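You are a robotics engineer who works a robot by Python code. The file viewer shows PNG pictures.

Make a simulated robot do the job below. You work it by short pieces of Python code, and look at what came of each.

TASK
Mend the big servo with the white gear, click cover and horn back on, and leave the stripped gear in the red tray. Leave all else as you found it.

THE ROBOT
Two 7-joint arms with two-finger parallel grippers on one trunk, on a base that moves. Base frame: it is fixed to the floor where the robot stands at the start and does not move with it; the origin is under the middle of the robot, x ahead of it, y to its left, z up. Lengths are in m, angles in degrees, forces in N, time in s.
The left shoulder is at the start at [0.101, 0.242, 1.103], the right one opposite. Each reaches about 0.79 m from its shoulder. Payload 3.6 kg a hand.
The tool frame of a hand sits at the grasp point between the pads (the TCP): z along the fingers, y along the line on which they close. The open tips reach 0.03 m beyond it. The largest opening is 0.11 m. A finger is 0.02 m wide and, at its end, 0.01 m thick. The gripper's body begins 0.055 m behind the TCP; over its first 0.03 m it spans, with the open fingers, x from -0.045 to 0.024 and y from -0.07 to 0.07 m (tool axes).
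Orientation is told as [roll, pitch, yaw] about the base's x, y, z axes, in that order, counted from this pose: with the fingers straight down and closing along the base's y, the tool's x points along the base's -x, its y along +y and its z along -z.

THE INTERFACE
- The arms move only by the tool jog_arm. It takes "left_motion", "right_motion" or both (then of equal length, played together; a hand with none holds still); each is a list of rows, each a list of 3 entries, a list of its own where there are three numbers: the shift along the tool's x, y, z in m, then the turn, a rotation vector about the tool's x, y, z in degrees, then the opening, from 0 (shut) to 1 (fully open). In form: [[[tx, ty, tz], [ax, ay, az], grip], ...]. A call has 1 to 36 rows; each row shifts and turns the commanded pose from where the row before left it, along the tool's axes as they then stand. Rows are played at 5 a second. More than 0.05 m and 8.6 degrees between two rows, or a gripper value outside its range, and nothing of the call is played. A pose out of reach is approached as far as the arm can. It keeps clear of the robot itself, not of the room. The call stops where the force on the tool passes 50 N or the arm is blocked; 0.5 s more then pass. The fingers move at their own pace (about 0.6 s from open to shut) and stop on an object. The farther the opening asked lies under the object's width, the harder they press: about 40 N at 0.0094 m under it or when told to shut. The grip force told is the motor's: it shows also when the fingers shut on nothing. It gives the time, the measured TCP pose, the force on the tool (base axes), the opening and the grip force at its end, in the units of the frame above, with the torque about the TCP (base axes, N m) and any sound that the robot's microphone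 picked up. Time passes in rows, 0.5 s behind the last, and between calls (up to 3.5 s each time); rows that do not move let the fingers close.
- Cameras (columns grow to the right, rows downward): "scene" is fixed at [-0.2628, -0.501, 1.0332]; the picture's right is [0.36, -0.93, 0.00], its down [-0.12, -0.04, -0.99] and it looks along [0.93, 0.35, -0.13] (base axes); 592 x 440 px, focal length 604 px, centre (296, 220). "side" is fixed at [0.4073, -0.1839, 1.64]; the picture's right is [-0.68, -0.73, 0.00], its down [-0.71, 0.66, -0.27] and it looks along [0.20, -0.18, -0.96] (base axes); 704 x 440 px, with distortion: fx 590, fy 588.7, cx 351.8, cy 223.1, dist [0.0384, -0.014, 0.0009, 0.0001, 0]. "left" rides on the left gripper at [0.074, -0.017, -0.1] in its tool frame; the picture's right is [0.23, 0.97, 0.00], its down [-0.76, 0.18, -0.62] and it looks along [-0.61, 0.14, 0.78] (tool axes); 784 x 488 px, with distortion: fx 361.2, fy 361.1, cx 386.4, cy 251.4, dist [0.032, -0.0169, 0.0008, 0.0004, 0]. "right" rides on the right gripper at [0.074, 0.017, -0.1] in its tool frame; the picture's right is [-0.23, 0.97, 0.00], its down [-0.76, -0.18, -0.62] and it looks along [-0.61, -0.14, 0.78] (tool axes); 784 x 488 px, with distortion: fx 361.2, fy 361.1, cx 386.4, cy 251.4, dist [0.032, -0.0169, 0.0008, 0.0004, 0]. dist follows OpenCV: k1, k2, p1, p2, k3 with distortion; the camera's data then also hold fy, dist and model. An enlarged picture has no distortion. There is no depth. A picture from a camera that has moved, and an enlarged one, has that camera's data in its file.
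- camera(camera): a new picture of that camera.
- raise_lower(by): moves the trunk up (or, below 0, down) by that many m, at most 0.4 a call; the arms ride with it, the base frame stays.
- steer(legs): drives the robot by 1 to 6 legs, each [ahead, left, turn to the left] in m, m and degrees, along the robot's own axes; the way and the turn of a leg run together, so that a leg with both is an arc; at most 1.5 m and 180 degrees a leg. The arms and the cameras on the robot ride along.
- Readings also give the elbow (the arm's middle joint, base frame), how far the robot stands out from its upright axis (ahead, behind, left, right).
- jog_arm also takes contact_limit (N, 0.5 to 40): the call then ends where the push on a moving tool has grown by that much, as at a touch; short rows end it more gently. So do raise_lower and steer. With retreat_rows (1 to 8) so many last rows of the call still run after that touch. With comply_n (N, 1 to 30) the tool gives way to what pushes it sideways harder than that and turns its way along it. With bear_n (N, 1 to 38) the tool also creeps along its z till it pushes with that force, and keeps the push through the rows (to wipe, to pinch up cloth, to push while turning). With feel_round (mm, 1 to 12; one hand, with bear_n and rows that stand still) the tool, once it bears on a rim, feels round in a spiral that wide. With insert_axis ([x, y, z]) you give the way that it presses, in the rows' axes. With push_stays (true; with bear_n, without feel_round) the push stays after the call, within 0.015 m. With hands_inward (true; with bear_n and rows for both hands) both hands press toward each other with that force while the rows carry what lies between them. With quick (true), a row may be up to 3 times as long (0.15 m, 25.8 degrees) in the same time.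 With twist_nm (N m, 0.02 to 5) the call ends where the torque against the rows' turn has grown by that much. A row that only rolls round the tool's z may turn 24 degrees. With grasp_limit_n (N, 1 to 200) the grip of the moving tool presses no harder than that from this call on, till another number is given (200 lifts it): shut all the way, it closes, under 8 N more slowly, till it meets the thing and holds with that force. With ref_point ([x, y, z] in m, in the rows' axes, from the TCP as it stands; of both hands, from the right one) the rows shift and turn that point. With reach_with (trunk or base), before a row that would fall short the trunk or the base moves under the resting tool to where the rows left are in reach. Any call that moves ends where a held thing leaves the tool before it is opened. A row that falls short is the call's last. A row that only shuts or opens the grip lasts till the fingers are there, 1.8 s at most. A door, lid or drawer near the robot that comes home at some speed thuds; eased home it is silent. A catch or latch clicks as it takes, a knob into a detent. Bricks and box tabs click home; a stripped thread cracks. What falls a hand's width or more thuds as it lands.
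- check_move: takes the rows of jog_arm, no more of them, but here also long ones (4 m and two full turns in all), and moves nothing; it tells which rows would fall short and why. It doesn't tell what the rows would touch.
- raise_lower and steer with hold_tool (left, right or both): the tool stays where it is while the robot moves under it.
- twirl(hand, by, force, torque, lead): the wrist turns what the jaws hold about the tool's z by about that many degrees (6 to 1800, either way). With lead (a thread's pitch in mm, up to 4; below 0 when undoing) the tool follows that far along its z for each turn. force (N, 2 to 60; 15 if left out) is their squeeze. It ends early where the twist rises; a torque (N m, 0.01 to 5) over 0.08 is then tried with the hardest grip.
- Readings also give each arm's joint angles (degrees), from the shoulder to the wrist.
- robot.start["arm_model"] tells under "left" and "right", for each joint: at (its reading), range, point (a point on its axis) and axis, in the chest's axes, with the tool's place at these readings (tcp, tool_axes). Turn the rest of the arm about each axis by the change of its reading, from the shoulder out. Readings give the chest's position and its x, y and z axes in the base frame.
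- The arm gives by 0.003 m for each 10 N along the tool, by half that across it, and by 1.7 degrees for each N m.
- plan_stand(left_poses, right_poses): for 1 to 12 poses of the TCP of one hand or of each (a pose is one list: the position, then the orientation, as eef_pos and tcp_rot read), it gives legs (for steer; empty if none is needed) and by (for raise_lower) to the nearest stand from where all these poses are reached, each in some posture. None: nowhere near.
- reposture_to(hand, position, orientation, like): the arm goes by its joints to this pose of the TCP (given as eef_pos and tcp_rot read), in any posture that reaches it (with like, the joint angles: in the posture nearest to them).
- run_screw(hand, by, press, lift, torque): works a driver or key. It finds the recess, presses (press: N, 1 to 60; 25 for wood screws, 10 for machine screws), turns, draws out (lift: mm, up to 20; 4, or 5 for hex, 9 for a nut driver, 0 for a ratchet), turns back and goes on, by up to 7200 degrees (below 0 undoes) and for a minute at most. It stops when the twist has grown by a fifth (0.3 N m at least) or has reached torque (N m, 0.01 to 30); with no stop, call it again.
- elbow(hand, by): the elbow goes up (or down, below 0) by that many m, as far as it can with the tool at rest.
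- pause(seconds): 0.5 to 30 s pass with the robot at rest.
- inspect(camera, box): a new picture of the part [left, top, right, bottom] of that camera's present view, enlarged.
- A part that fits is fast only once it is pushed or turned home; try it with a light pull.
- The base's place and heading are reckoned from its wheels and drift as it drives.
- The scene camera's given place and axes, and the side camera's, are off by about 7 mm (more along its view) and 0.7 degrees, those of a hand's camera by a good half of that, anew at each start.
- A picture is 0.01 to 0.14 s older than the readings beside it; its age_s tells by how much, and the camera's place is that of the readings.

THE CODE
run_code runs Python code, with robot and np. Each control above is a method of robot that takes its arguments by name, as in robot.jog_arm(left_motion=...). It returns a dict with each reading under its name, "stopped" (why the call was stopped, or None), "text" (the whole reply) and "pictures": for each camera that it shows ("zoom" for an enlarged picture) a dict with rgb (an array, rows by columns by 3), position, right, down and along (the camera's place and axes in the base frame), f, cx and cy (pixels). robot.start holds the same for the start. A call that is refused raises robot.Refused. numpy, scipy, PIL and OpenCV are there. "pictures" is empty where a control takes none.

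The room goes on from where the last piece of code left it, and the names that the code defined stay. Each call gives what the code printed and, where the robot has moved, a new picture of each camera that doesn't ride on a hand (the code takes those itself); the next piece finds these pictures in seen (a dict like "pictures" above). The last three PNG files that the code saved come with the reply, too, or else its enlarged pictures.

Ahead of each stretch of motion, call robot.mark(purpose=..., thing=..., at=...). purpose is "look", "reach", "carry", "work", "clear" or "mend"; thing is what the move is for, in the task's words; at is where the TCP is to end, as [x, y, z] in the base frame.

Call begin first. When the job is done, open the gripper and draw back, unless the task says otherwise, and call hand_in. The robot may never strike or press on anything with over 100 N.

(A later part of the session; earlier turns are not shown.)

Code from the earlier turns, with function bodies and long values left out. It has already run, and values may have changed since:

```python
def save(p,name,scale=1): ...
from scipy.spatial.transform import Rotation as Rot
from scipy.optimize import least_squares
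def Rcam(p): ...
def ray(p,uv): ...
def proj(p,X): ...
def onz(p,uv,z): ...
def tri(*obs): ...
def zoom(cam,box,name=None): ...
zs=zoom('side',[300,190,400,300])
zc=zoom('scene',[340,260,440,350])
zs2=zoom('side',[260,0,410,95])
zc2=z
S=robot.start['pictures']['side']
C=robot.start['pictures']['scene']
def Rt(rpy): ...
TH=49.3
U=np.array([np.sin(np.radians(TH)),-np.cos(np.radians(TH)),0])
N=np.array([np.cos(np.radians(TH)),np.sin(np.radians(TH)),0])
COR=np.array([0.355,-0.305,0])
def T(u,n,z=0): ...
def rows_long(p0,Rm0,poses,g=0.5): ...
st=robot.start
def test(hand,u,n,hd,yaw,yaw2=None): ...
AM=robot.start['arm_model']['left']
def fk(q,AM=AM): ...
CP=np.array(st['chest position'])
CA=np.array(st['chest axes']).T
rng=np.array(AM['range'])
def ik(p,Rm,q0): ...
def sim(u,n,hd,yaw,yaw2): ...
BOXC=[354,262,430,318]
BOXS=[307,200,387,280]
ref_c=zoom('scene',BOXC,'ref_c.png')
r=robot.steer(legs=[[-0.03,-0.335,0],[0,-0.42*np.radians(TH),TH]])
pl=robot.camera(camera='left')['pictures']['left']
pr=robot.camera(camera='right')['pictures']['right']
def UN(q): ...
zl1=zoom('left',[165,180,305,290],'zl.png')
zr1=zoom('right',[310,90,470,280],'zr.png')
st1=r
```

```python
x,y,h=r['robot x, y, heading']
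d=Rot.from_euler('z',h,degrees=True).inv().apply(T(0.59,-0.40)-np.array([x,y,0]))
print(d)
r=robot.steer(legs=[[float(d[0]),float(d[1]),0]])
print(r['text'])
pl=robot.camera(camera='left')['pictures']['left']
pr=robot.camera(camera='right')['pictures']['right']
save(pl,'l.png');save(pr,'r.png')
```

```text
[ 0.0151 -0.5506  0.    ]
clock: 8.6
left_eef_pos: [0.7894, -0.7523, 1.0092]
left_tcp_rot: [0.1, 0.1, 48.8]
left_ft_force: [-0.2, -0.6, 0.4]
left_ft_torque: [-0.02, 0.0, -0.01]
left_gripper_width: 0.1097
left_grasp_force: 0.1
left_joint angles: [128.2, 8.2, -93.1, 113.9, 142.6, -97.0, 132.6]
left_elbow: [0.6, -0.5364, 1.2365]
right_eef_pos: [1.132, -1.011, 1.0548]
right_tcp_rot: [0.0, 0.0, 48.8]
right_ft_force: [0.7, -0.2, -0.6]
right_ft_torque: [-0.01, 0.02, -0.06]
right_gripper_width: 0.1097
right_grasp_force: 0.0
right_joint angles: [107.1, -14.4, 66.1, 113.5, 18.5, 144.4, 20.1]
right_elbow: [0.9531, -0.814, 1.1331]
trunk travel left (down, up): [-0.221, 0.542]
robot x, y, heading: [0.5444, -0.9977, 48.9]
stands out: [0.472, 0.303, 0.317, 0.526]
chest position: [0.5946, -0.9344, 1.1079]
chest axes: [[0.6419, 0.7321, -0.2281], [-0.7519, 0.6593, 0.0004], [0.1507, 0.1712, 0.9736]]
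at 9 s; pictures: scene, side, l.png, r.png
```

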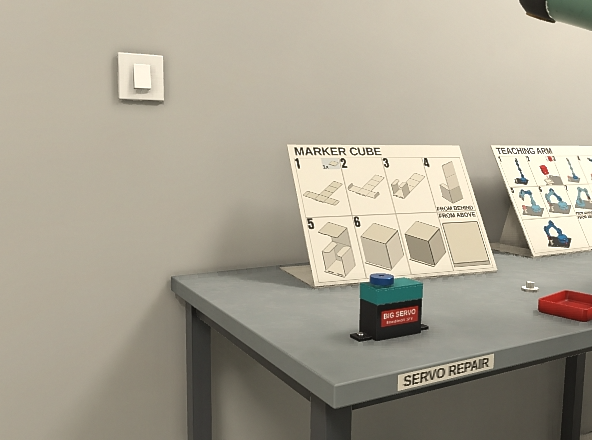

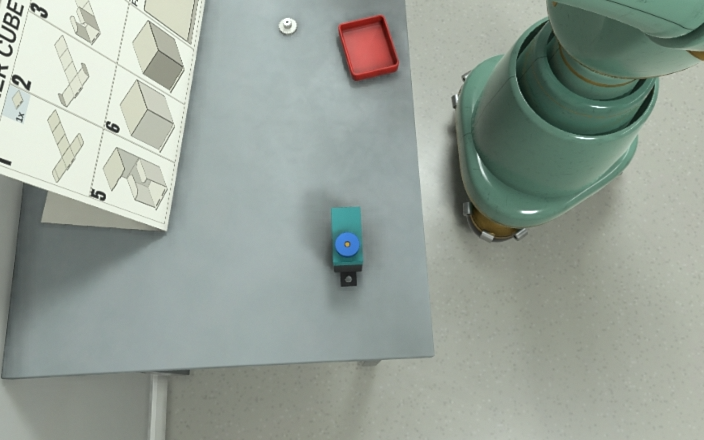

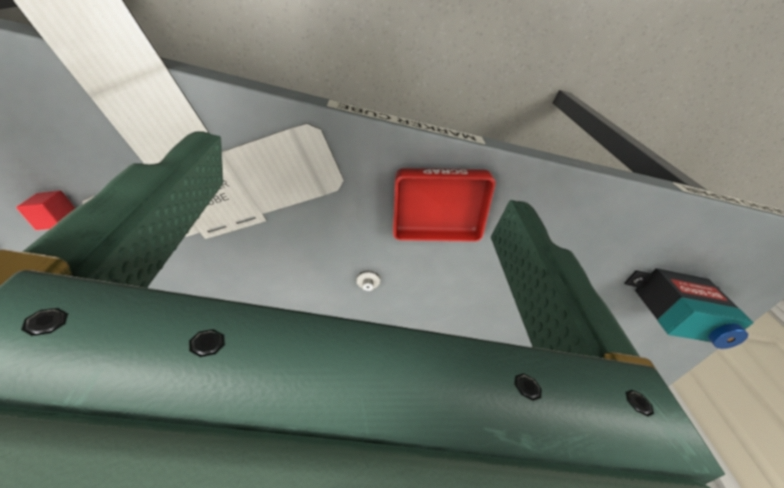

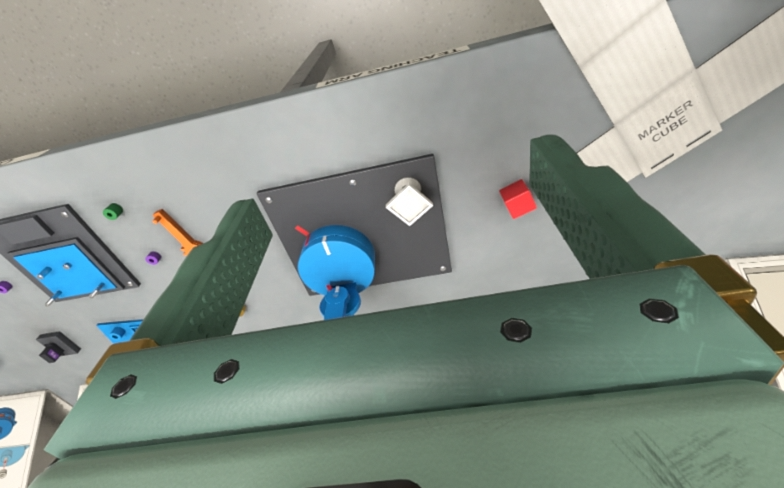

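```python
for p,s,h in [(robot.start['pictures']['left'],robot.start,'left'),(zl1,st1,'left'),(pl,r,'left'),(robot.start['pictures']['right'],robot.start,'right'),(zr1,st1,'right'),(pr,r,'right')]:
    Rm=Rt(s[h+'_tcp_rot']);print(h,p['position'],Rm.T@(p['position']-s[h+'_eef_pos']),(Rm.T@Rcam(p)).T.ravel())
st2=r
a_servo=zoom('left',[615,255,765,360],'a.png')
a_gear=zoom('left',[338,260,398,300],'b.png')
a_tray=zoom('left',[380,160,510,250],'c.png')
print(onz(pl,(730,339),0.85),onz(pl,(368,286),0.777),onz(pl,(442,208),0.78))
```

```text
left [ 0.2743 -0.043   1.1089] [ 0.0733 -0.0157 -0.0991] [ 0.2292  0.9734 -0.0008 -0.7626  0.179  -0.6217 -0.605   0.1431  0.7833]
left [ 0.3326 -0.4646  1.109 ] [ 0.0729 -0.017  -0.0997] [ 0.2272  0.9739 -0.0012 -0.7615  0.1768 -0.6236 -0.6071  0.1426  0.7817]
left [ 0.7542 -0.8171  1.1093] [ 0.0721 -0.016  -0.1   ] [ 0.2256  0.9742  0.0015 -0.7616  0.1774 -0.6232 -0.6074  0.1395  0.782 ]
right [ 0.305  -0.4384  1.1567] [ 0.0737  0.0178 -0.1018] [-0.2261  0.9741 -0.0023 -0.7608 -0.1781 -0.6241 -0.6084 -0.1394  0.7813]
right [ 0.6494 -0.6999  1.1562] [ 0.072   0.0187 -0.0995] [-0.2258  0.9742 -0.001  -0.7615 -0.1771 -0.6235 -0.6076 -0.14    0.7818]
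right [ 1.0718 -1.054   1.155 ] [ 0.072   0.017  -0.1002] [-0.2284  0.9736  0.0003 -0.7622 -0.1786 -0.6222 -0.6058 -0.1423  0.7828]
[ 0.5728 -0.3451  0.85  ] [ 0.9258 -0.5457  0.777 ] [ 0.7977 -0.6103  0.78  ]
at 9 s; pictures: a.png, b.png, c.png
```

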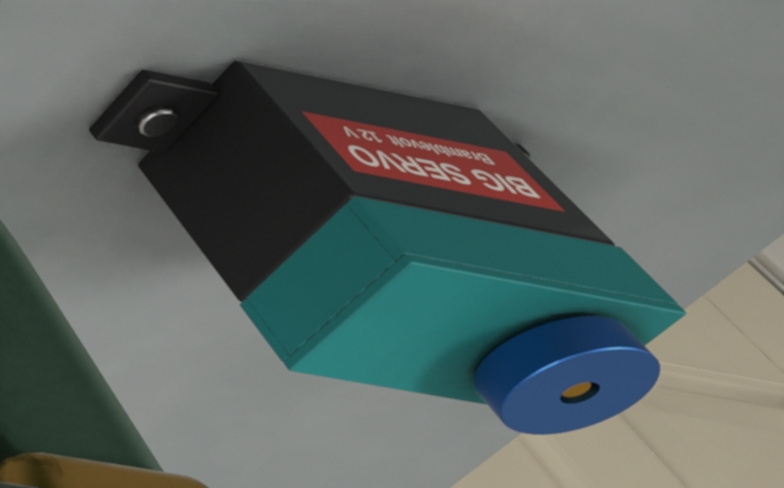

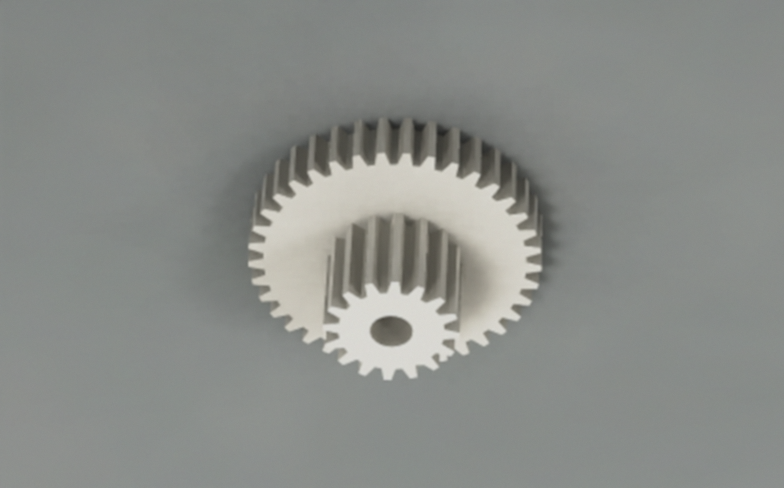

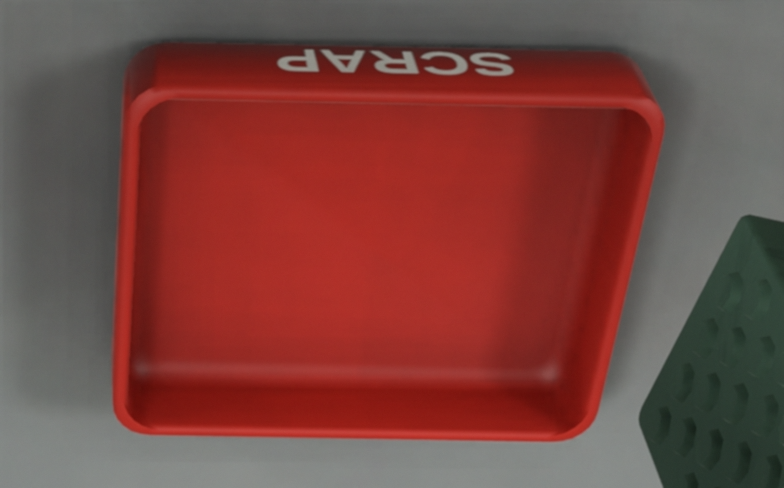

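```python
from scipy.spatial.transform import Slerp
class G: pass
G.p=(np.array(r['left_eef_pos'])+pl['position']-Rt([0,0,48.85])@np.array([0.073,-0.017,-0.1]))/2
G.R=Rt([0,0.03,48.85]);G.g=1.0;G.log=[]
def brief(r):
    print({k:r.get(k) for k in ['stopped','clock','left_eef_pos','left_tcp_rot','left_ft_force','left_ft_torque','left_gripper_width','left_grasp_force','left_joint angles']})
    known=('clock','left_','right_','trunk','robot x','stands','chest')
    ex=[l for l in r['text'].split('\n') if not l.startswith(known)]
    if ex: print('  >>',ex)
    print('  cmd',G.p,'read-cmd mm',((np.array(r['left_eef_pos'])-G.p)*1000).round(1),'chest',r['chest position'])
def mkrows(P,Rs,gs):
    rows=[];p=G.p.copy();Rm=G.R.copy()
    for q,Rq,g in zip(P,Rs,gs):
        rows.append([[float(x) for x in Rm.T@(q-p)],[float(x) for x in Rot.from_matrix(Rm.T@Rq).as_rotvec(degrees=True)],float(np.clip(g,0,1))]);p=q;Rm=Rq
    return rows
def play(P,Rs,gs,check=False,**kw):
    rows=mkrows(P,Rs,gs)
    if check:
        t=robot.check_move(left_motion=rows)['text']
        if 'every row' not in t: raise Exception(t)
    r=robot.jog_arm(left_motion=rows,**kw)
    G.p=np.array(P[-1]).copy();G.R=Rs[-1].copy();G.g=gs[-1];G.r=r
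    brief(r);G.log.append((G.p.copy(),G.R.copy(),{k:v for k,v in r.items() if k!='pictures'}))
    if r['stopped']: G.p=np.array(r['left_eef_pos'])
    return r
def path(pts,R1=None,g=None,v=0.04,w=7.5,rad=0.03,nmin=2,rspan=(0,1),gspan=(0,1)):
    pts=[G.p.copy()]+[np.array(q,float) for q in pts]
    D=[pts[0]]
    for i in range(1,len(pts)-1):
        a,b,c=pts[i-1],pts[i],pts[i+1];la=np.linalg.norm(b-a);lc=np.linalg.norm(c-b)
        A=b+(a-b)/la*min(rad,la*0.5);Cc=b+(c-b)/lc*min(rad,lc*0.5)
        D+=[(1-t)**2*A+2*t*(1-t)*b+t*t*Cc for t in np.linspace(0,1,12)]
    D.append(pts[-1]);D=np.array(D);s=np.r_[0,np.cumsum(np.linalg.norm(np.diff(D,axis=0),axis=1))]
    R1=G.R if R1 is None else R1;g=G.g if g is None else g
    ang=np.degrees(Rot.from_matrix(G.R.T@R1).magnitude())
    n=int(max(nmin,np.ceil(1.25*s[-1]/v),np.ceil(1.25*ang/w/(rspan[1]-rspan[0]))))
    t=np.linspace(0,1,n+1)[1:];a=0.2
    e=np.where(t<a,t*t/(2*a),np.where(t>1-a,1-a-(1-t)**2/(2*a),t-a/2))/(1-a)
    P=np.stack([np.interp(e*s[-1],s,D[:,k]) for k in range(3)],1)
    sl=Slerp([0,1],Rot.from_matrix([G.R,R1]))
    Rs=list(sl(np.clip((e-rspan[0])/(rspan[1]-rspan[0]),0,1)).as_matrix())
    gs=list(G.g+(g-G.g)*np.clip((e-gspan[0])/(gspan[1]-gspan[0]),0,1))
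    return list(P),Rs,gs
def go(pts,R1=None,g=None,check=True,hold=0,kw={},**pk):
    P,Rs,gs=path(pts,R1,g,**pk)
    return play(P+[P[-1]]*hold,Rs+[Rs[-1]]*hold,gs+[gs[-1]]*hold,check=check,**kw)
def grip(g,n=1,**kw): return play([G.p]*n,[G.R]*n,[g]*n,**kw)
def tag(p): p['cmd']=(G.p.copy(),G.R.copy());return p
for p in (a_servo,a_gear,a_tray,pl): tag(p)
pl2=pl
YAW=138.3
robot.mark(purpose='reach',thing='horn of the big servo',at=[0.573,-0.345,0.87])
r=go([[0.59,-0.365,0.965],[0.573,-0.345,0.92]],Rt([0,0,YAW]),0.55,rad=0.05)
pl=tag(robot.camera(camera='left')['pictures']['left']);save(pl,'l.png')
c1=tag(zoom('scene',[335,215,445,320],'c.png'))
```

```text
{'stopped': None, 'clock': 13.1, 'left_eef_pos': [0.5748, -0.3448, 0.9208], 'left_tcp_rot': [0.3, 0.0, 138.1], 'left_ft_force': [-0.2, -0.9, 0.1], 'left_ft_torque': [-0.03, 0.0, 0.03], 'left_gripper_width': 0.0602, 'left_grasp_force': 0.1, 'left_joint angles': [125.6, 65.4, -118.2, 97.2, 128.3, -98.0, 148.0]}
  >> ["left joints allow a turn about the tool's z of: [330.0, -30.0]"]
  cmd [ 0.573 -0.345  0.92 ] read-cmd mm [1.8 0.2 0.8] chest [0.5943, -0.9336, 1.1083]
at 13 s; pictures: scene, side, l.png, c.png
```

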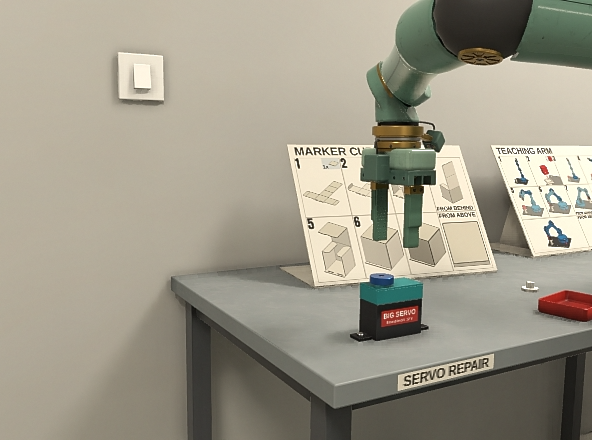

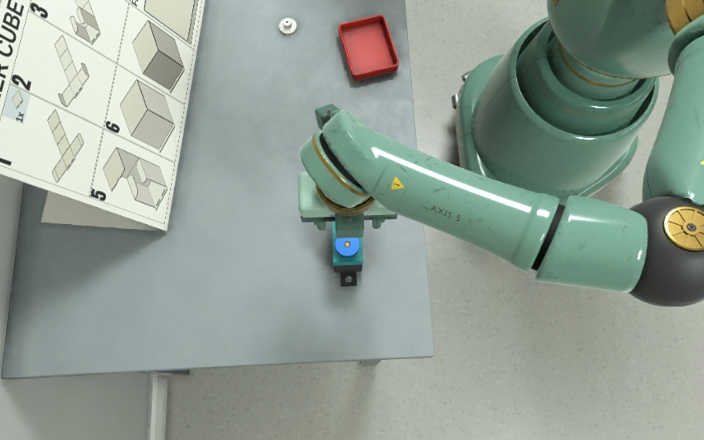

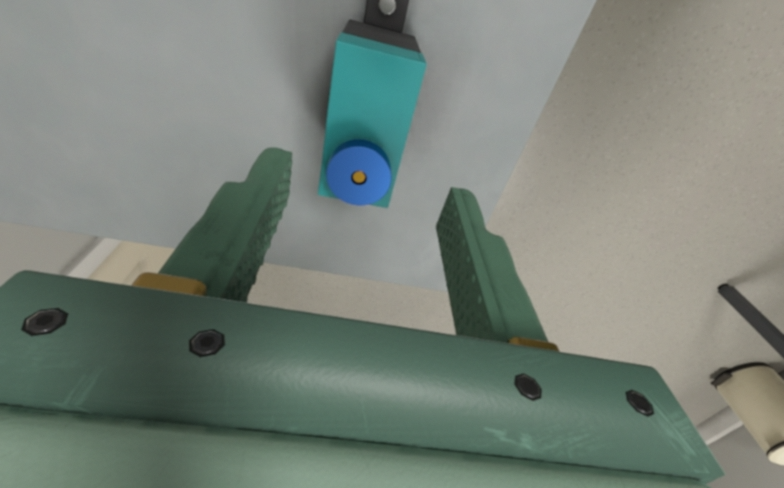

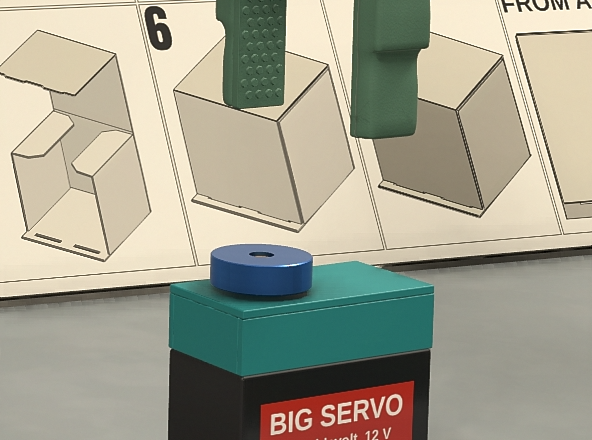

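```python
b1=tag(zoom('left',[295,10,455,110],'a.png'))
b2=tag(zoom('left',[280,120,440,220],'b.png'))
b3=tag(zoom('left',[245,125,505,287],'c.png'))
print(onz(pl,(359,177),0.85))
```

```text
[ 0.5726 -0.3261  0.85  ]
at 13 s; pictures: a.png, b.png, c.png
```

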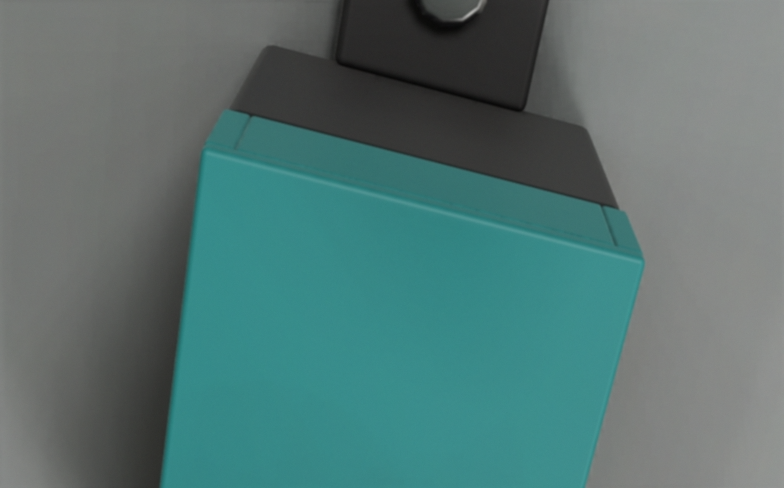

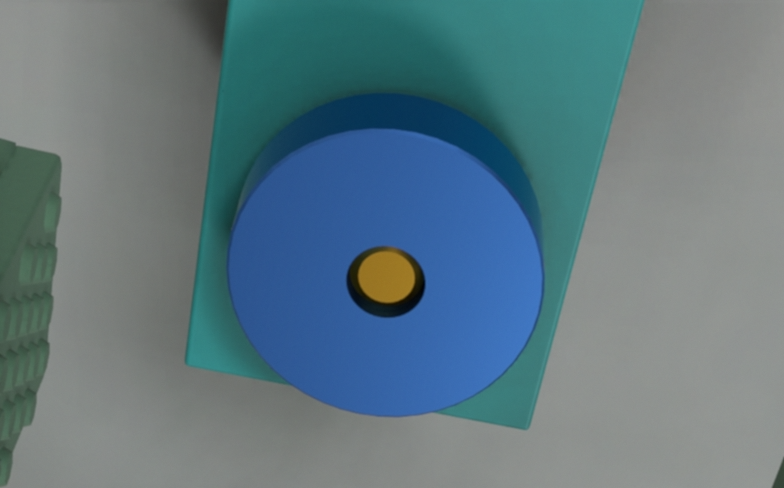

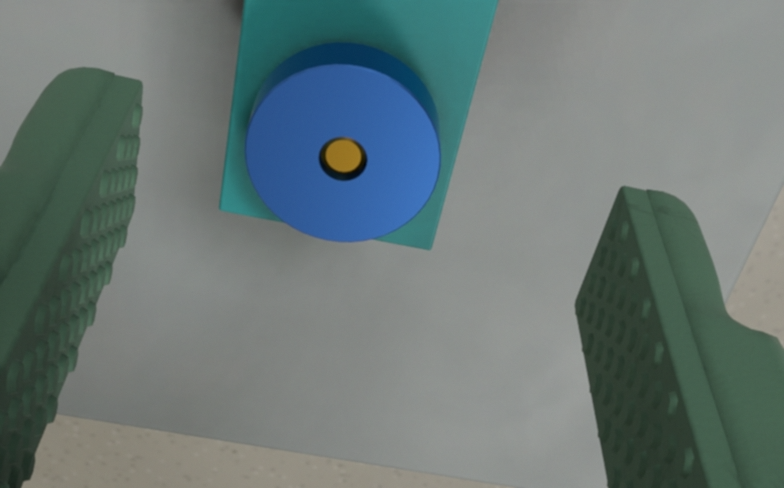

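```python
Mp0=np.array([0.0732,-0.0168,-0.0998])
MR0=Rcam(dict(right=np.array([0.227,0.974,0]),down=np.array([-0.7617,0.1778,-0.6231]),along=np.array([-0.6069,0.1415,0.7821])))
OBS=[]  # (pic, kind, name, uv, sigma px)
def add(p,kind,d,s=1.5):
    for n,uv in d.items(): OBS.append((p,kind,n,np.array(uv,float),s))
add(zs,'side',dict(At=(403,286),Bt=(284,291),Ct=(393,67),Dt=(276,71),horn=(341,217),sm=(346,357)))
add(ref_c,'scene',dict(At=(183,214),Bt=(47,163),Ct=(537,167),Dt=(394,121),horn=(216,108),Ab=(179,335),Bb=(44,281),Cb=(533,281)),2)
add(zc,'scene',dict(A0=(229,397),C0=(446,357),sm=(149,358)),2)
add(a_servo,'left',dict(Ct=(412,262),Dt=(290,370),At=(686,314),horn=(580,393),Cb=(352,195),Db=(241,303),Ab=(620,247),C0=(236,61),D0=(138,163),A0=(479,109),sp=(159,124)),2)
add(b1,'left',dict(Dt=(204,150),Ct=(644,262),Db=(223,110),Cb=(624,211),D0=(270,44),C0=(586,126)),2)
add(b2,'left',dict(Bt=(185,364),At=(530,430),horn=(386,281)))
add(a_gear,'left',dict(gear=(391,331)),3);add(zs2,'side',dict(gear=(129,101)));add(zc2,'scene',dict(gear=(233,131)))
b3['w']=c1['w']=0.0602;pl2['w']=a_tray['w']=0.1097
add(b3,'left',{'f+-':(142,81),'f++':(622,186),'f-+':(575,305)},2)
add(c1,'scene',{'f--':(240,108),'f+-':(285,105),'f-+':(351,135)},2)
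add(pl2,'left',{'f+-':(221,137)},1);add(a_tray,'left',{'f++':(746,214),'f-+':(639,417)},3)
PAR=dict(mp=(np.zeros(3),0.003),mr=(np.zeros(3),0.005),cp=(np.zeros(3),0.007),cr=(np.zeros(3),0.009),sp=(np.zeros(3),0.007),sr=(np.zeros(3),0.009),dr=(np.zeros(3),0.03),
 servo=(np.array([0.585,-0.338,0.836]),0.05),yaw=(np.radians([-41.]),0.1),dims=(np.array([0.08,0.041,0.022,0.072,-0.018,0.013,0.053,0.064,0.0005]),0.01),gear=(np.array([0.92,-0.54,0.777]),0.05),fin=(np.array([0.01,0.0,0.03]),0.0005))
def key(p): return tuple(p['cmd'][0].round(5))+tuple(p['cmd'][1].round(4).ravel())
def campose(p,kind,v):
    if kind=='left':
        tp,tR=tcp(p,v);return tp+tR@(Mp0+v['mp']),tR@Rot.from_rotvec(v['mr']).as_matrix()@MR0
    a,b=('cp','cr') if kind=='scene' else ('sp','sr')
    Rd=Rot.from_rotvec([0,0,v['dr'][2]]).as_matrix();c=np.array([0.56,-0.33,0])
    return c+Rd@(p['position']+v[a]-c)+np.r_[v['dr'][:2],0],Rd@Rot.from_rotvec(v[b]).as_matrix()@Rcam(p)
def tcp(p,v):
    k=key(p);return p['cmd'][0]+v.get(('p',k),0),Rot.from_rotvec(v.get(('r',k),np.zeros(3))).as_matrix()@p['cmd'][1]
def cal(p,kind='left',v=None):
    o,Rm=campose(p,kind,v or V);q=dict(p);q.update(position=o,right=Rm[:,0],down=Rm[:,1],along=Rm[:,2]);return q
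def SW(x,v=None):
    v=v or V;return v['servo']+Rot.from_rotvec([0,0,v['yaw'][0]]).apply(x)
def WS(x,v=None):
    v=v or V;return Rot.from_rotvec([0,0,-v['yaw'][0]]).apply(np.array(x)-v['servo'])
def point(n,p,v):
    L,W,hc,H,hs,hh,ss,sh,ins=v['dims']
    if n in v and n not in('sp',): return v[n]
    if n[0]=='f':
        tp,tR=tcp(p,v);sx=1 if n[1]=='+' else -1;sy=1 if n[2]=='+' else -1
        return tp+tR@np.array([sx*v['fin'][0],sy*(p['w']/2+v['fin'][1]),v['fin'][2]])
    if n=='horn': x=[hs,0,hh]
    elif n=='sm': x=[-ss,0,-sh]
    elif n=='sp': x=[ss,0,-sh]
    else:
        a,b=dict(A=(-1,-1),B=(-1,1),C=(1,-1),D=(1,1))[n[0]];i=ins if n[1]=='0' else 0
        x=[a*(L/2-i),b*(W/2-i),{'t':0,'b':-hc,'0':-H}[n[1]]]
    return SW(x,v)
def solve(verbose=True):
    for p,kind,n,uv,s in OBS:
        if kind=='left' or n[0]=='f':
            k=key(p);PAR.setdefault(('p',k),(np.zeros(3),0.0007));PAR.setdefault(('r',k),(np.zeros(3),0.003))
    ks=list(PAR);sz=np.cumsum([0]+[len(PAR[k][0]) for k in ks])
    def un(x): return {k:PAR[k][0]+x[sz[i]:sz[i+1]]*PAR[k][1] for i,k in enumerate(ks)}
    nrm=[]
    for p,kind,n,uv,s in OBS:
        d=Rcam(p).T@ray(p,uv)[1];nrm.append(d[:2]/d[2])
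    def f(x):
        v=un(x);out=[];cache={}
        for (p,kind,n,uv,s),m in zip(OBS,nrm):
            if id(p) not in cache: cache[id(p)]=campose(p,kind,v)
            o,Rm=cache[id(p)];d=Rm.T@(point(n,p,v)-o);out.append((d[:2]/d[2]-m)*p['f']/s)
        return np.r_[np.concatenate(out),x]
    s=least_squares(f,np.zeros(sz[-1]),method='lm');v=un(s.x)
    sd=np.sqrt(np.diag(np.linalg.inv(s.jac.T@s.jac)))
    if verbose:
        for i,k in enumerate(ks): print(k if isinstance(k,str) else (k[0],np.array(k[1][:3])),v[k],'+-',(sd[sz[i]:sz[i+1]]*PAR[k][1]))
    e=s.fun[:2*len(OBS)].reshape(-1,2);print('rms',np.sqrt((e**2).mean()),[(o[1],o[2],x.round(1)) for o,x in zip(OBS,e) if np.abs(x).max()>1.8])
    return v
V=solve();print(np.degrees(V['yaw']),point('horn',None,V))
```

```text
mp [-0.0019  0.0066  0.0038] +- [0.0005 0.0004 0.0007]
mr [-0.0033 -0.0077 -0.004 ] +- [0.0022 0.0026 0.0022]
cp [-0.0026  0.0022 -0.0002] +- [0.0055 0.0056 0.0031]
cr [-0.008   0.0025  0.0029] +- [0.0031 0.0033 0.0058]
sp [ 0.0029 -0.0031 -0.0012] +- [0.0054 0.0056 0.0039]
sr [-0.0017 -0.0002 -0.0002] +- [0.0055 0.0045 0.0058]
dr [ 0.0061 -0.0159 -0.0121] +- [0.0056 0.0062 0.0068]
servo [ 0.5744 -0.3414  0.8326] +- [0.0007 0.0007 0.0009]
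yaw [-0.7174] +- [0.0032]
dims [ 0.0795  0.0415  0.0218  0.0736 -0.0173  0.0124  0.0524  0.066   0.0005] +- [0.0003 0.0002 0.0002 0.0004 0.0002 0.0003 0.0005 0.0006 0.0001]
gear [ 0.9227 -0.5329  0.7736] +- [0.0012 0.0015 0.0016]
fin [0.0097 0.0007 0.0299] +- [0.0001 0.0002 0.0005]
('p', array([ 0.7894, -0.7516,  1.0092])) [-0.0002  0.      0.0001] +- [0.0007 0.0007 0.0007]
('r', array([ 0.7894, -0.7516,  1.0092])) [-0.0009 -0.0004  0.0029] +- [0.0024 0.0024 0.0021]
('p', array([ 0.573, -0.345,  0.92 ])) [ 0.0002 -0.     -0.0001] +- [0.0007 0.0007 0.0007]
('r', array([ 0.573, -0.345,  0.92 ])) [ 0.0006  0.0035 -0.0014] +- [0.0024 0.0024 0.0025]
rms 0.42416767581205495 []
[-41.1046] [ 0.5613 -0.33    0.8449]
at 13 s; pictures: none, as the robot has not moved
```

```python
YAW=180+np.degrees(V['yaw'][0]);H=point('horn',None,V)
robot.mark(purpose='reach',thing='horn of the big servo',at=[float(H[0]),float(H[1]),0.866])
r=go([[H[0],H[1],0.893],[H[0],H[1],0.866]],Rt([0,0,YAW]),0.44,v=0.02)
pl=tag(robot.camera(camera='left')['pictures']['left']);save(pl,'l.png')
d1=tag(zoom('left',[275,105,475,230],'a.png'))
c2=tag(zoom('scene',BOXC,'c.png'))
for p in (pl,d1,c2): p['w']=r['left_gripper_width']
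def pred(p,kind,names):
    q=cal(p,kind);print({n:proj(q,point(n,p,V)).round(0).tolist() for n in names})
pred(d1,'left',['horn','At','Bt','f++','f+-','f-+']);pred(c2,'scene',['horn','f--','f+-','f-+']);pred(pl,'left',['Ct','Dt'])
```

```text
{'stopped': None, 'clock': 14.3, 'left_eef_pos': [0.5626, -0.3308, 0.8663], 'left_tcp_rot': [0.2, 0.1, 138.8], 'left_ft_force': [0.9, -0.1, -0.4], 'left_ft_torque': [-0.01, -0.02, 0.0], 'left_gripper_width': 0.048, 'left_grasp_force': 0.0, 'left_joint angles': [117.7, 65.8, -118.1, 93.6, 121.7, -89.7, 142.1]}
  >> ["left joints allow a turn about the tool's z of: [320.0, -30.0]"]
  cmd [ 0.5613 -0.33    0.866 ] read-cmd mm [ 1.3 -0.8  0.3] chest [0.5942, -0.9335, 1.1083]
{'horn': [367.0, 385.0], 'At': [509.0, 528.0], 'Bt': [146.0, 459.0], 'f++': [633.0, 306.0], 'f+-': [134.0, 198.0], 'f-+': [577.0, 463.0]}
{'horn': [216.0, 108.0], 'f--': [92.0, 134.0], 'f+-': [178.0, 123.0], 'f-+': [255.0, 191.0]}
{'Ct': [472.0, 43.0], 'Dt': [340.0, 6.0]}
at 14 s; pictures: scene, side, l.png, a.png, c.png
```

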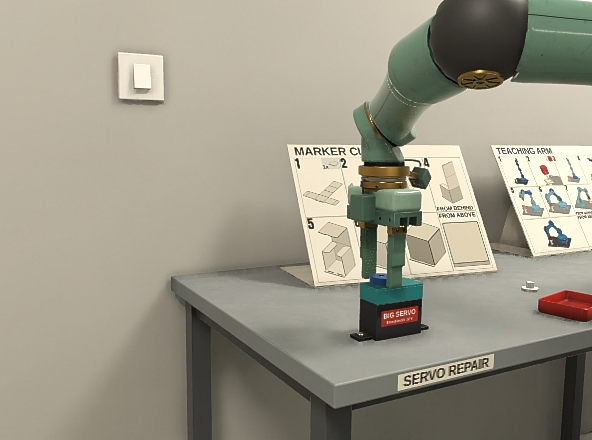

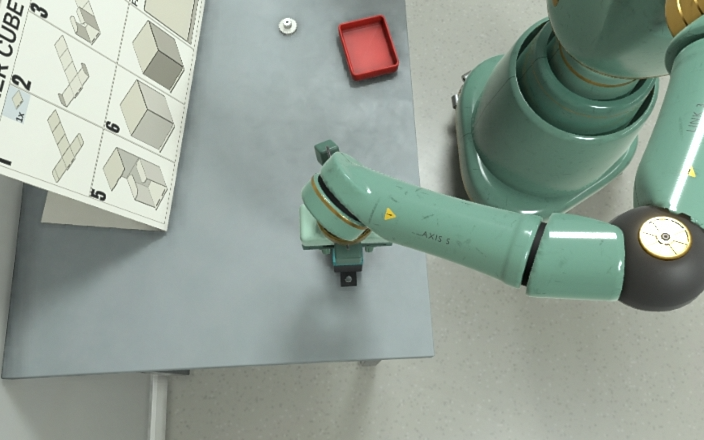

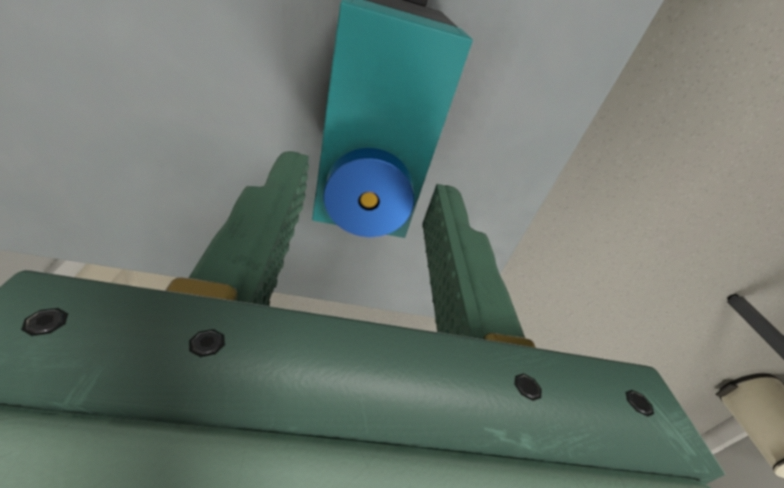

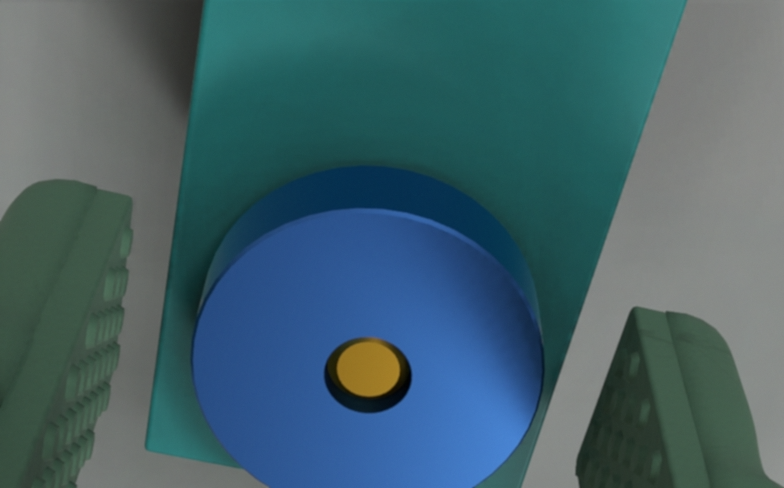

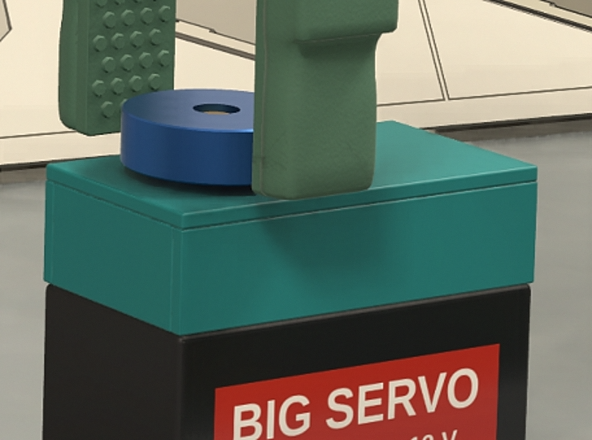

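```python
add(d1,'left',{'horn':(368,374),'Bt':(145,450),'f+-':(132,197),'f++':(634,307)})
add(pl,'left',{'Ct':(472,39.5)},0.7)
add(c2,'scene',{'f--':(89,135),'f-+':(252,192)},2)
HB=[290,135,450,250];CB=[320,0,490,106]
robot.mark(purpose='work',thing='horn: pull it off the shaft',at=[float(H[0]),float(H[1]),0.89])
r=grip(0.0,grasp_limit_n=40)
P_horn=G.p.copy();R_sv=G.R.copy()
h_ref=tag(zoom('left',HB,'a.png'));h_ref2=tag(zoom('left',CB))
r=go([G.p+[0,0,0.024]],v=0.004,check=False)
h_up=tag(zoom('left',HB,'b.png'));h_up2=tag(zoom('left',CB))
c3=tag(zoom('scene',[354,250,430,306],'c.png'))
```

```text
{'stopped': None, 'clock': 14.9, 'left_eef_pos': [0.5626, -0.3304, 0.8668], 'left_tcp_rot': [0.3, 0.1, 138.8], 'left_ft_force': [0.1, -0.4, -0.2], 'left_ft_torque': [0.01, 0.01, 0.04], 'left_gripper_width': 0.0329, 'left_grasp_force': 39.6, 'left_joint angles': [117.8, 65.8, -118.0, 93.5, 121.8, -89.8, 142.0]}
  >> ["left joints allow a turn about the tool's z of: [320.0, -30.0]"]
  cmd [ 0.5613 -0.33    0.866 ] read-cmd mm [ 1.3 -0.4  0.8] chest [0.5942, -0.9335, 1.1083]
{'stopped': None, 'clock': 16.7, 'left_eef_pos': [0.5613, -0.3302, 0.8899], 'left_tcp_rot': [0.2, 0.1, 138.8], 'left_ft_force': [0.0, 0.1, 0.4], 'left_ft_torque': [0.0, 0.01, -0.01], 'left_gripper_width': 0.0329, 'left_grasp_force': 40.3, 'left_joint angles': [120.7, 66.4, -117.4, 94.2, 124.5, -94.0, 143.6]}
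  >> ["left joints allow a turn about the tool's z of: [320.0, -30.0]", 'heard: pop']
  cmd [ 0.5613 -0.33    0.89  ] read-cmd mm [-0.  -0.2 -0.1] chest [0.5942, -0.9335, 1.1083]
at 17 s; pictures: scene, side, a.png, b.png, c.png
```

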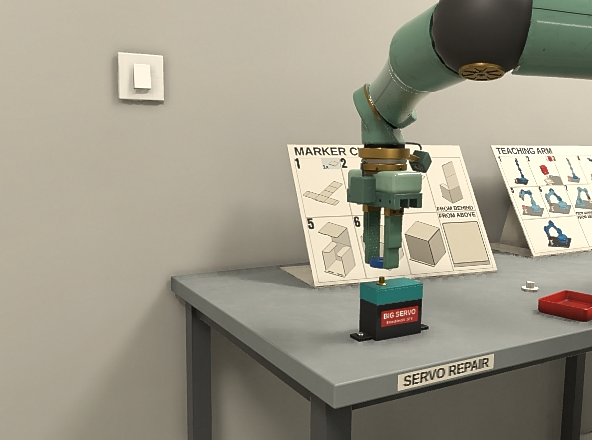

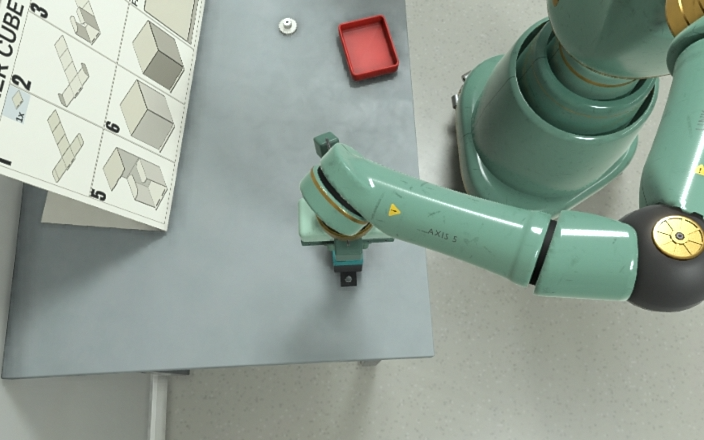

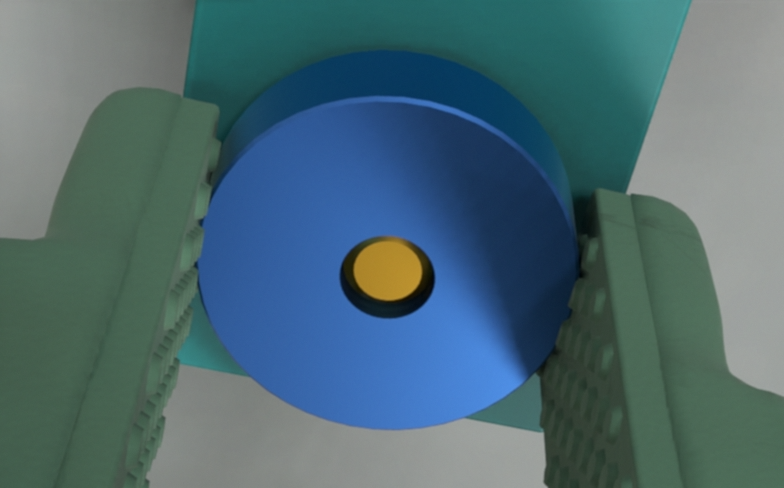

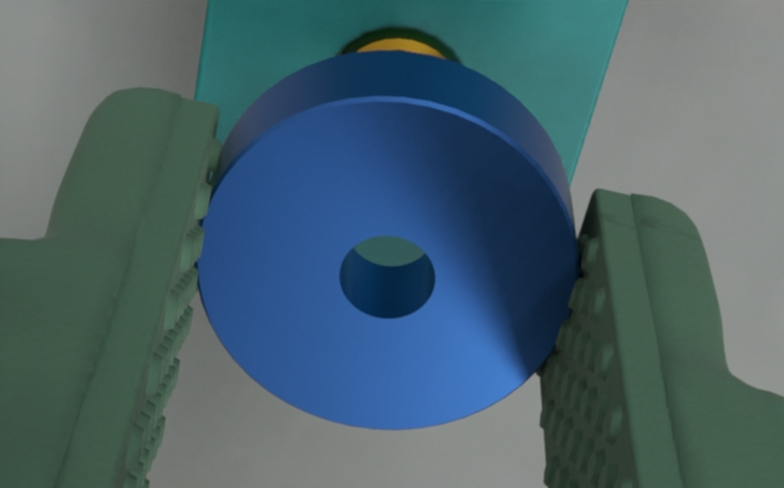

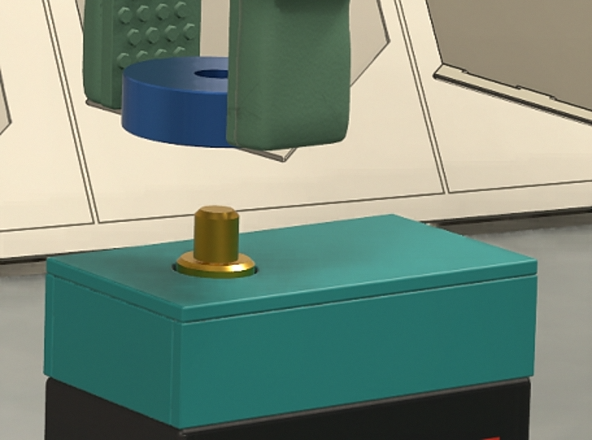

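```python
V=solve(False);print(V['servo'],np.degrees(V['yaw']),V['dims'],V['mp'])
q=SW([0.115,0.085,0])
robot.mark(purpose='carry',thing='horn: set it aside on the table',at=[float(q[0]),float(q[1]),0.79])
r=go([[q[0],q[1],0.885],[q[0],q[1],0.796]],rad=0.05)
r=go([[q[0],q[1],0.787]],v=0.0015,check=False,kw=dict(contact_limit=2.5))
z=zoom('left',HB,'a.png')
u=proj(cal(C,'scene'),[q[0],q[1],0.77]);z=zoom('scene',[u[0]-38,u[1]-28,u[0]+38,u[1]+28],'c.png')
```

```text
rms 0.4245447425633487 []
[ 0.5748 -0.3417  0.8326] [-41.1018] [ 0.0795  0.0415  0.0218  0.0736 -0.0173  0.0123  0.0524  0.066   0.0005] [-0.0018  0.0066  0.0036]
{'stopped': None, 'clock': 18.8, 'left_eef_pos': [0.7162, -0.3522, 0.7975], 'left_tcp_rot': [0.2, 0.1, 138.8], 'left_ft_force': [0.1, 0.1, 1.3], 'left_ft_torque': [-0.05, 0.02, -0.02], 'left_gripper_width': 0.0329, 'left_grasp_force': 39.8, 'left_joint angles': [105.0, 38.2, -115.9, 73.9, 121.2, -79.0, 145.9]}
  >> ["left joints allow a turn about the tool's z of: [330.0, -40.0]"]
  cmd [ 0.7173 -0.3533  0.796 ] read-cmd mm [-1.1  1.1  1.5] chest [0.5939, -0.9337, 1.1065]
{'stopped': "stopped in row 8 (left hand): the force on the tool changed by as much as was asked; the commanded pose now lies on the row's line, as far along as the tool got", 'clock': 20.8, 'left_eef_pos': [0.7172, -0.3529, 0.7913], 'left_tcp_rot': [0.3, 0.1, 138.8], 'left_ft_force': [0.0, 0.3, -0.1], 'left_ft_torque': [0.0, 0.0, 0.01], 'left_gripper_width': 0.0329, 'left_grasp_force': 40.1, 'left_joint angles': [104.2, 37.8, -115.8, 73.5, 120.7, -78.4, 145.8]}
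  >> ["left joints allow a turn about the tool's z of: [330.0, -40.0]", "stopped in row 8 (left hand): the force on the tool changed by as much as was asked; the commanded pose now lies on the row's line, as far along as the tool got"]
  cmd [ 0.7173 -0.3533  0.787 ] read-cmd mm [-0.1  0.4  4.3] chest [0.5938, -0.9337, 1.1065]
at 21 s; pictures: scene, side, a.png, c.png
```

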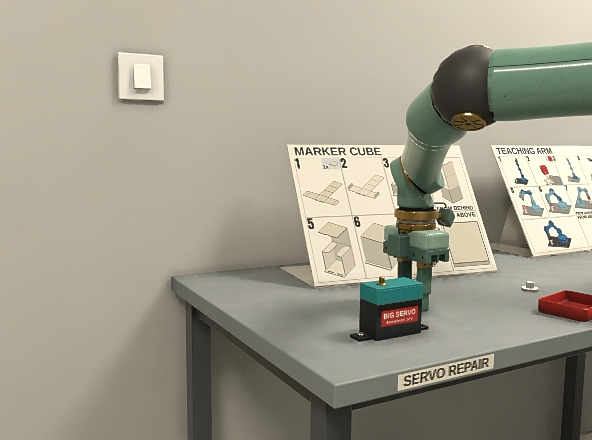

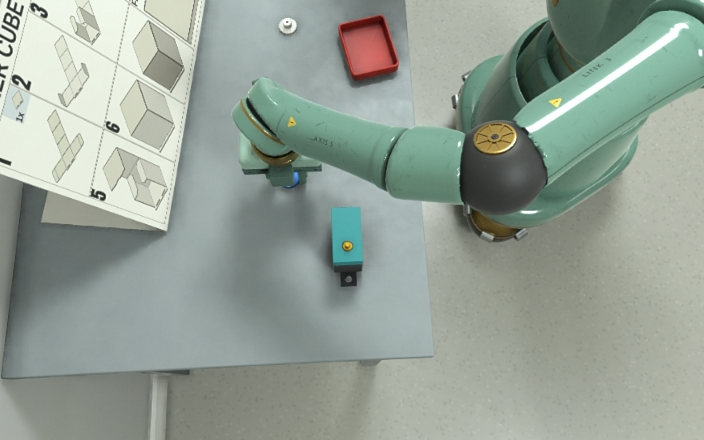

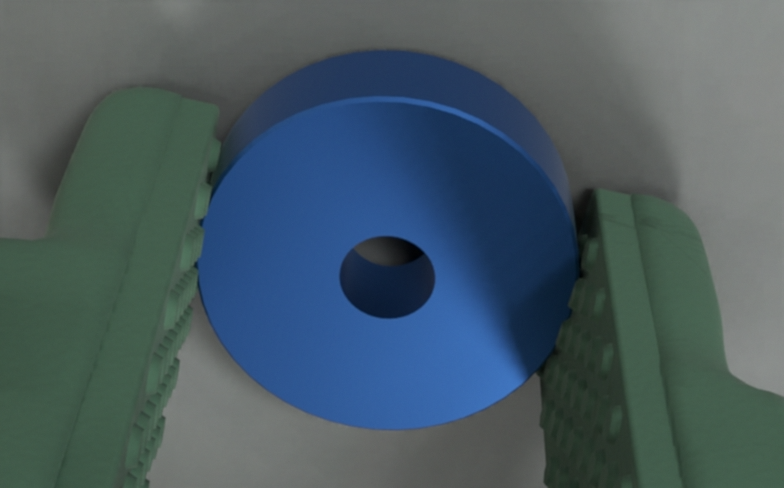

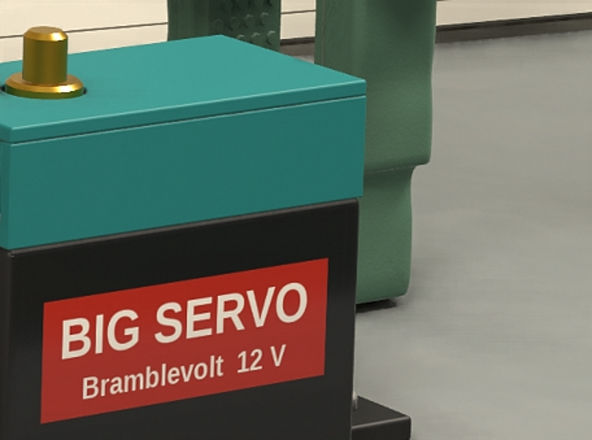

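```python
G.p=np.array([q[0],q[1],0.7908]);P_horn_tab=G.p.copy()
robot.mark(purpose='clear',thing='horn',at=[float(q[0]),float(q[1]),0.84])
r=grip(0.42)
h_rel=tag(zoom('left',HB,'a.png'))
c=SW([0,0,0])
robot.mark(purpose='reach',thing='cover of the big servo',at=[float(c[0]),float(c[1]),0.844])
r=go([[q[0],q[1],0.888],[c[0],c[1],0.888],[c[0],c[1],0.844]],g=0.54,rad=0.035,v=0.03,gspan=(0.1,0.6))
pl=tag(robot.camera(camera='left')['pictures']['left']);save(pl,'l.png')
c4=tag(zoom('scene',BOXC,'c.png'))
for p in (pl,c4): p['w']=r['left_gripper_width']
pred(c4,'scene',['f-+']);pred(pl,'left',['Ct','Dt','At','Bt'])
```

```text
{'stopped': None, 'clock': 21.4, 'left_eef_pos': [0.7173, -0.3524, 0.7899], 'left_tcp_rot': [0.3, 0.1, 138.8], 'left_ft_force': [0.1, -0.5, 0.0], 'left_ft_torque': [-0.04, 0.0, 0.0], 'left_gripper_width': 0.0468, 'left_grasp_force': 0.3, 'left_joint angles': [104.1, 37.9, -115.9, 73.7, 120.6, -78.3, 145.9]}
  >> ["left joints allow a turn about the tool's z of: [330.0, -40.0]"]
  cmd [ 0.7173 -0.3533  0.7908] read-cmd mm [-0.   0.9 -0.9] chest [0.5938, -0.9336, 1.1065]
{'stopped': None, 'clock': 24.0, 'left_eef_pos': [0.5745, -0.3421, 0.8439], 'left_tcp_rot': [0.1, -0.1, 138.8], 'left_ft_force': [0.3, 0.2, -0.5], 'left_ft_torque': [-0.02, 0.03, -0.01], 'left_gripper_width': 0.0586, 'left_grasp_force': 0.0, 'left_joint angles': [113.8, 64.5, -116.7, 95.1, 118.2, -86.2, 144.1]}
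  >> ["left joints allow a turn about the tool's z of: [320.0, -30.0]"]
  cmd [ 0.5748 -0.3417  0.844 ] read-cmd mm [-0.3 -0.4 -0.1] chest [0.5936, -0.9336, 1.1065]
{'f-+': [350.0, 309.0]}
{'Ct': [463.0, 122.0], 'Dt': [323.0, 88.0], 'At': [396.0, 302.0], 'Bt': [299.0, 286.0]}
at 24 s; pictures: scene, side, a.png, l.png, c.png
```

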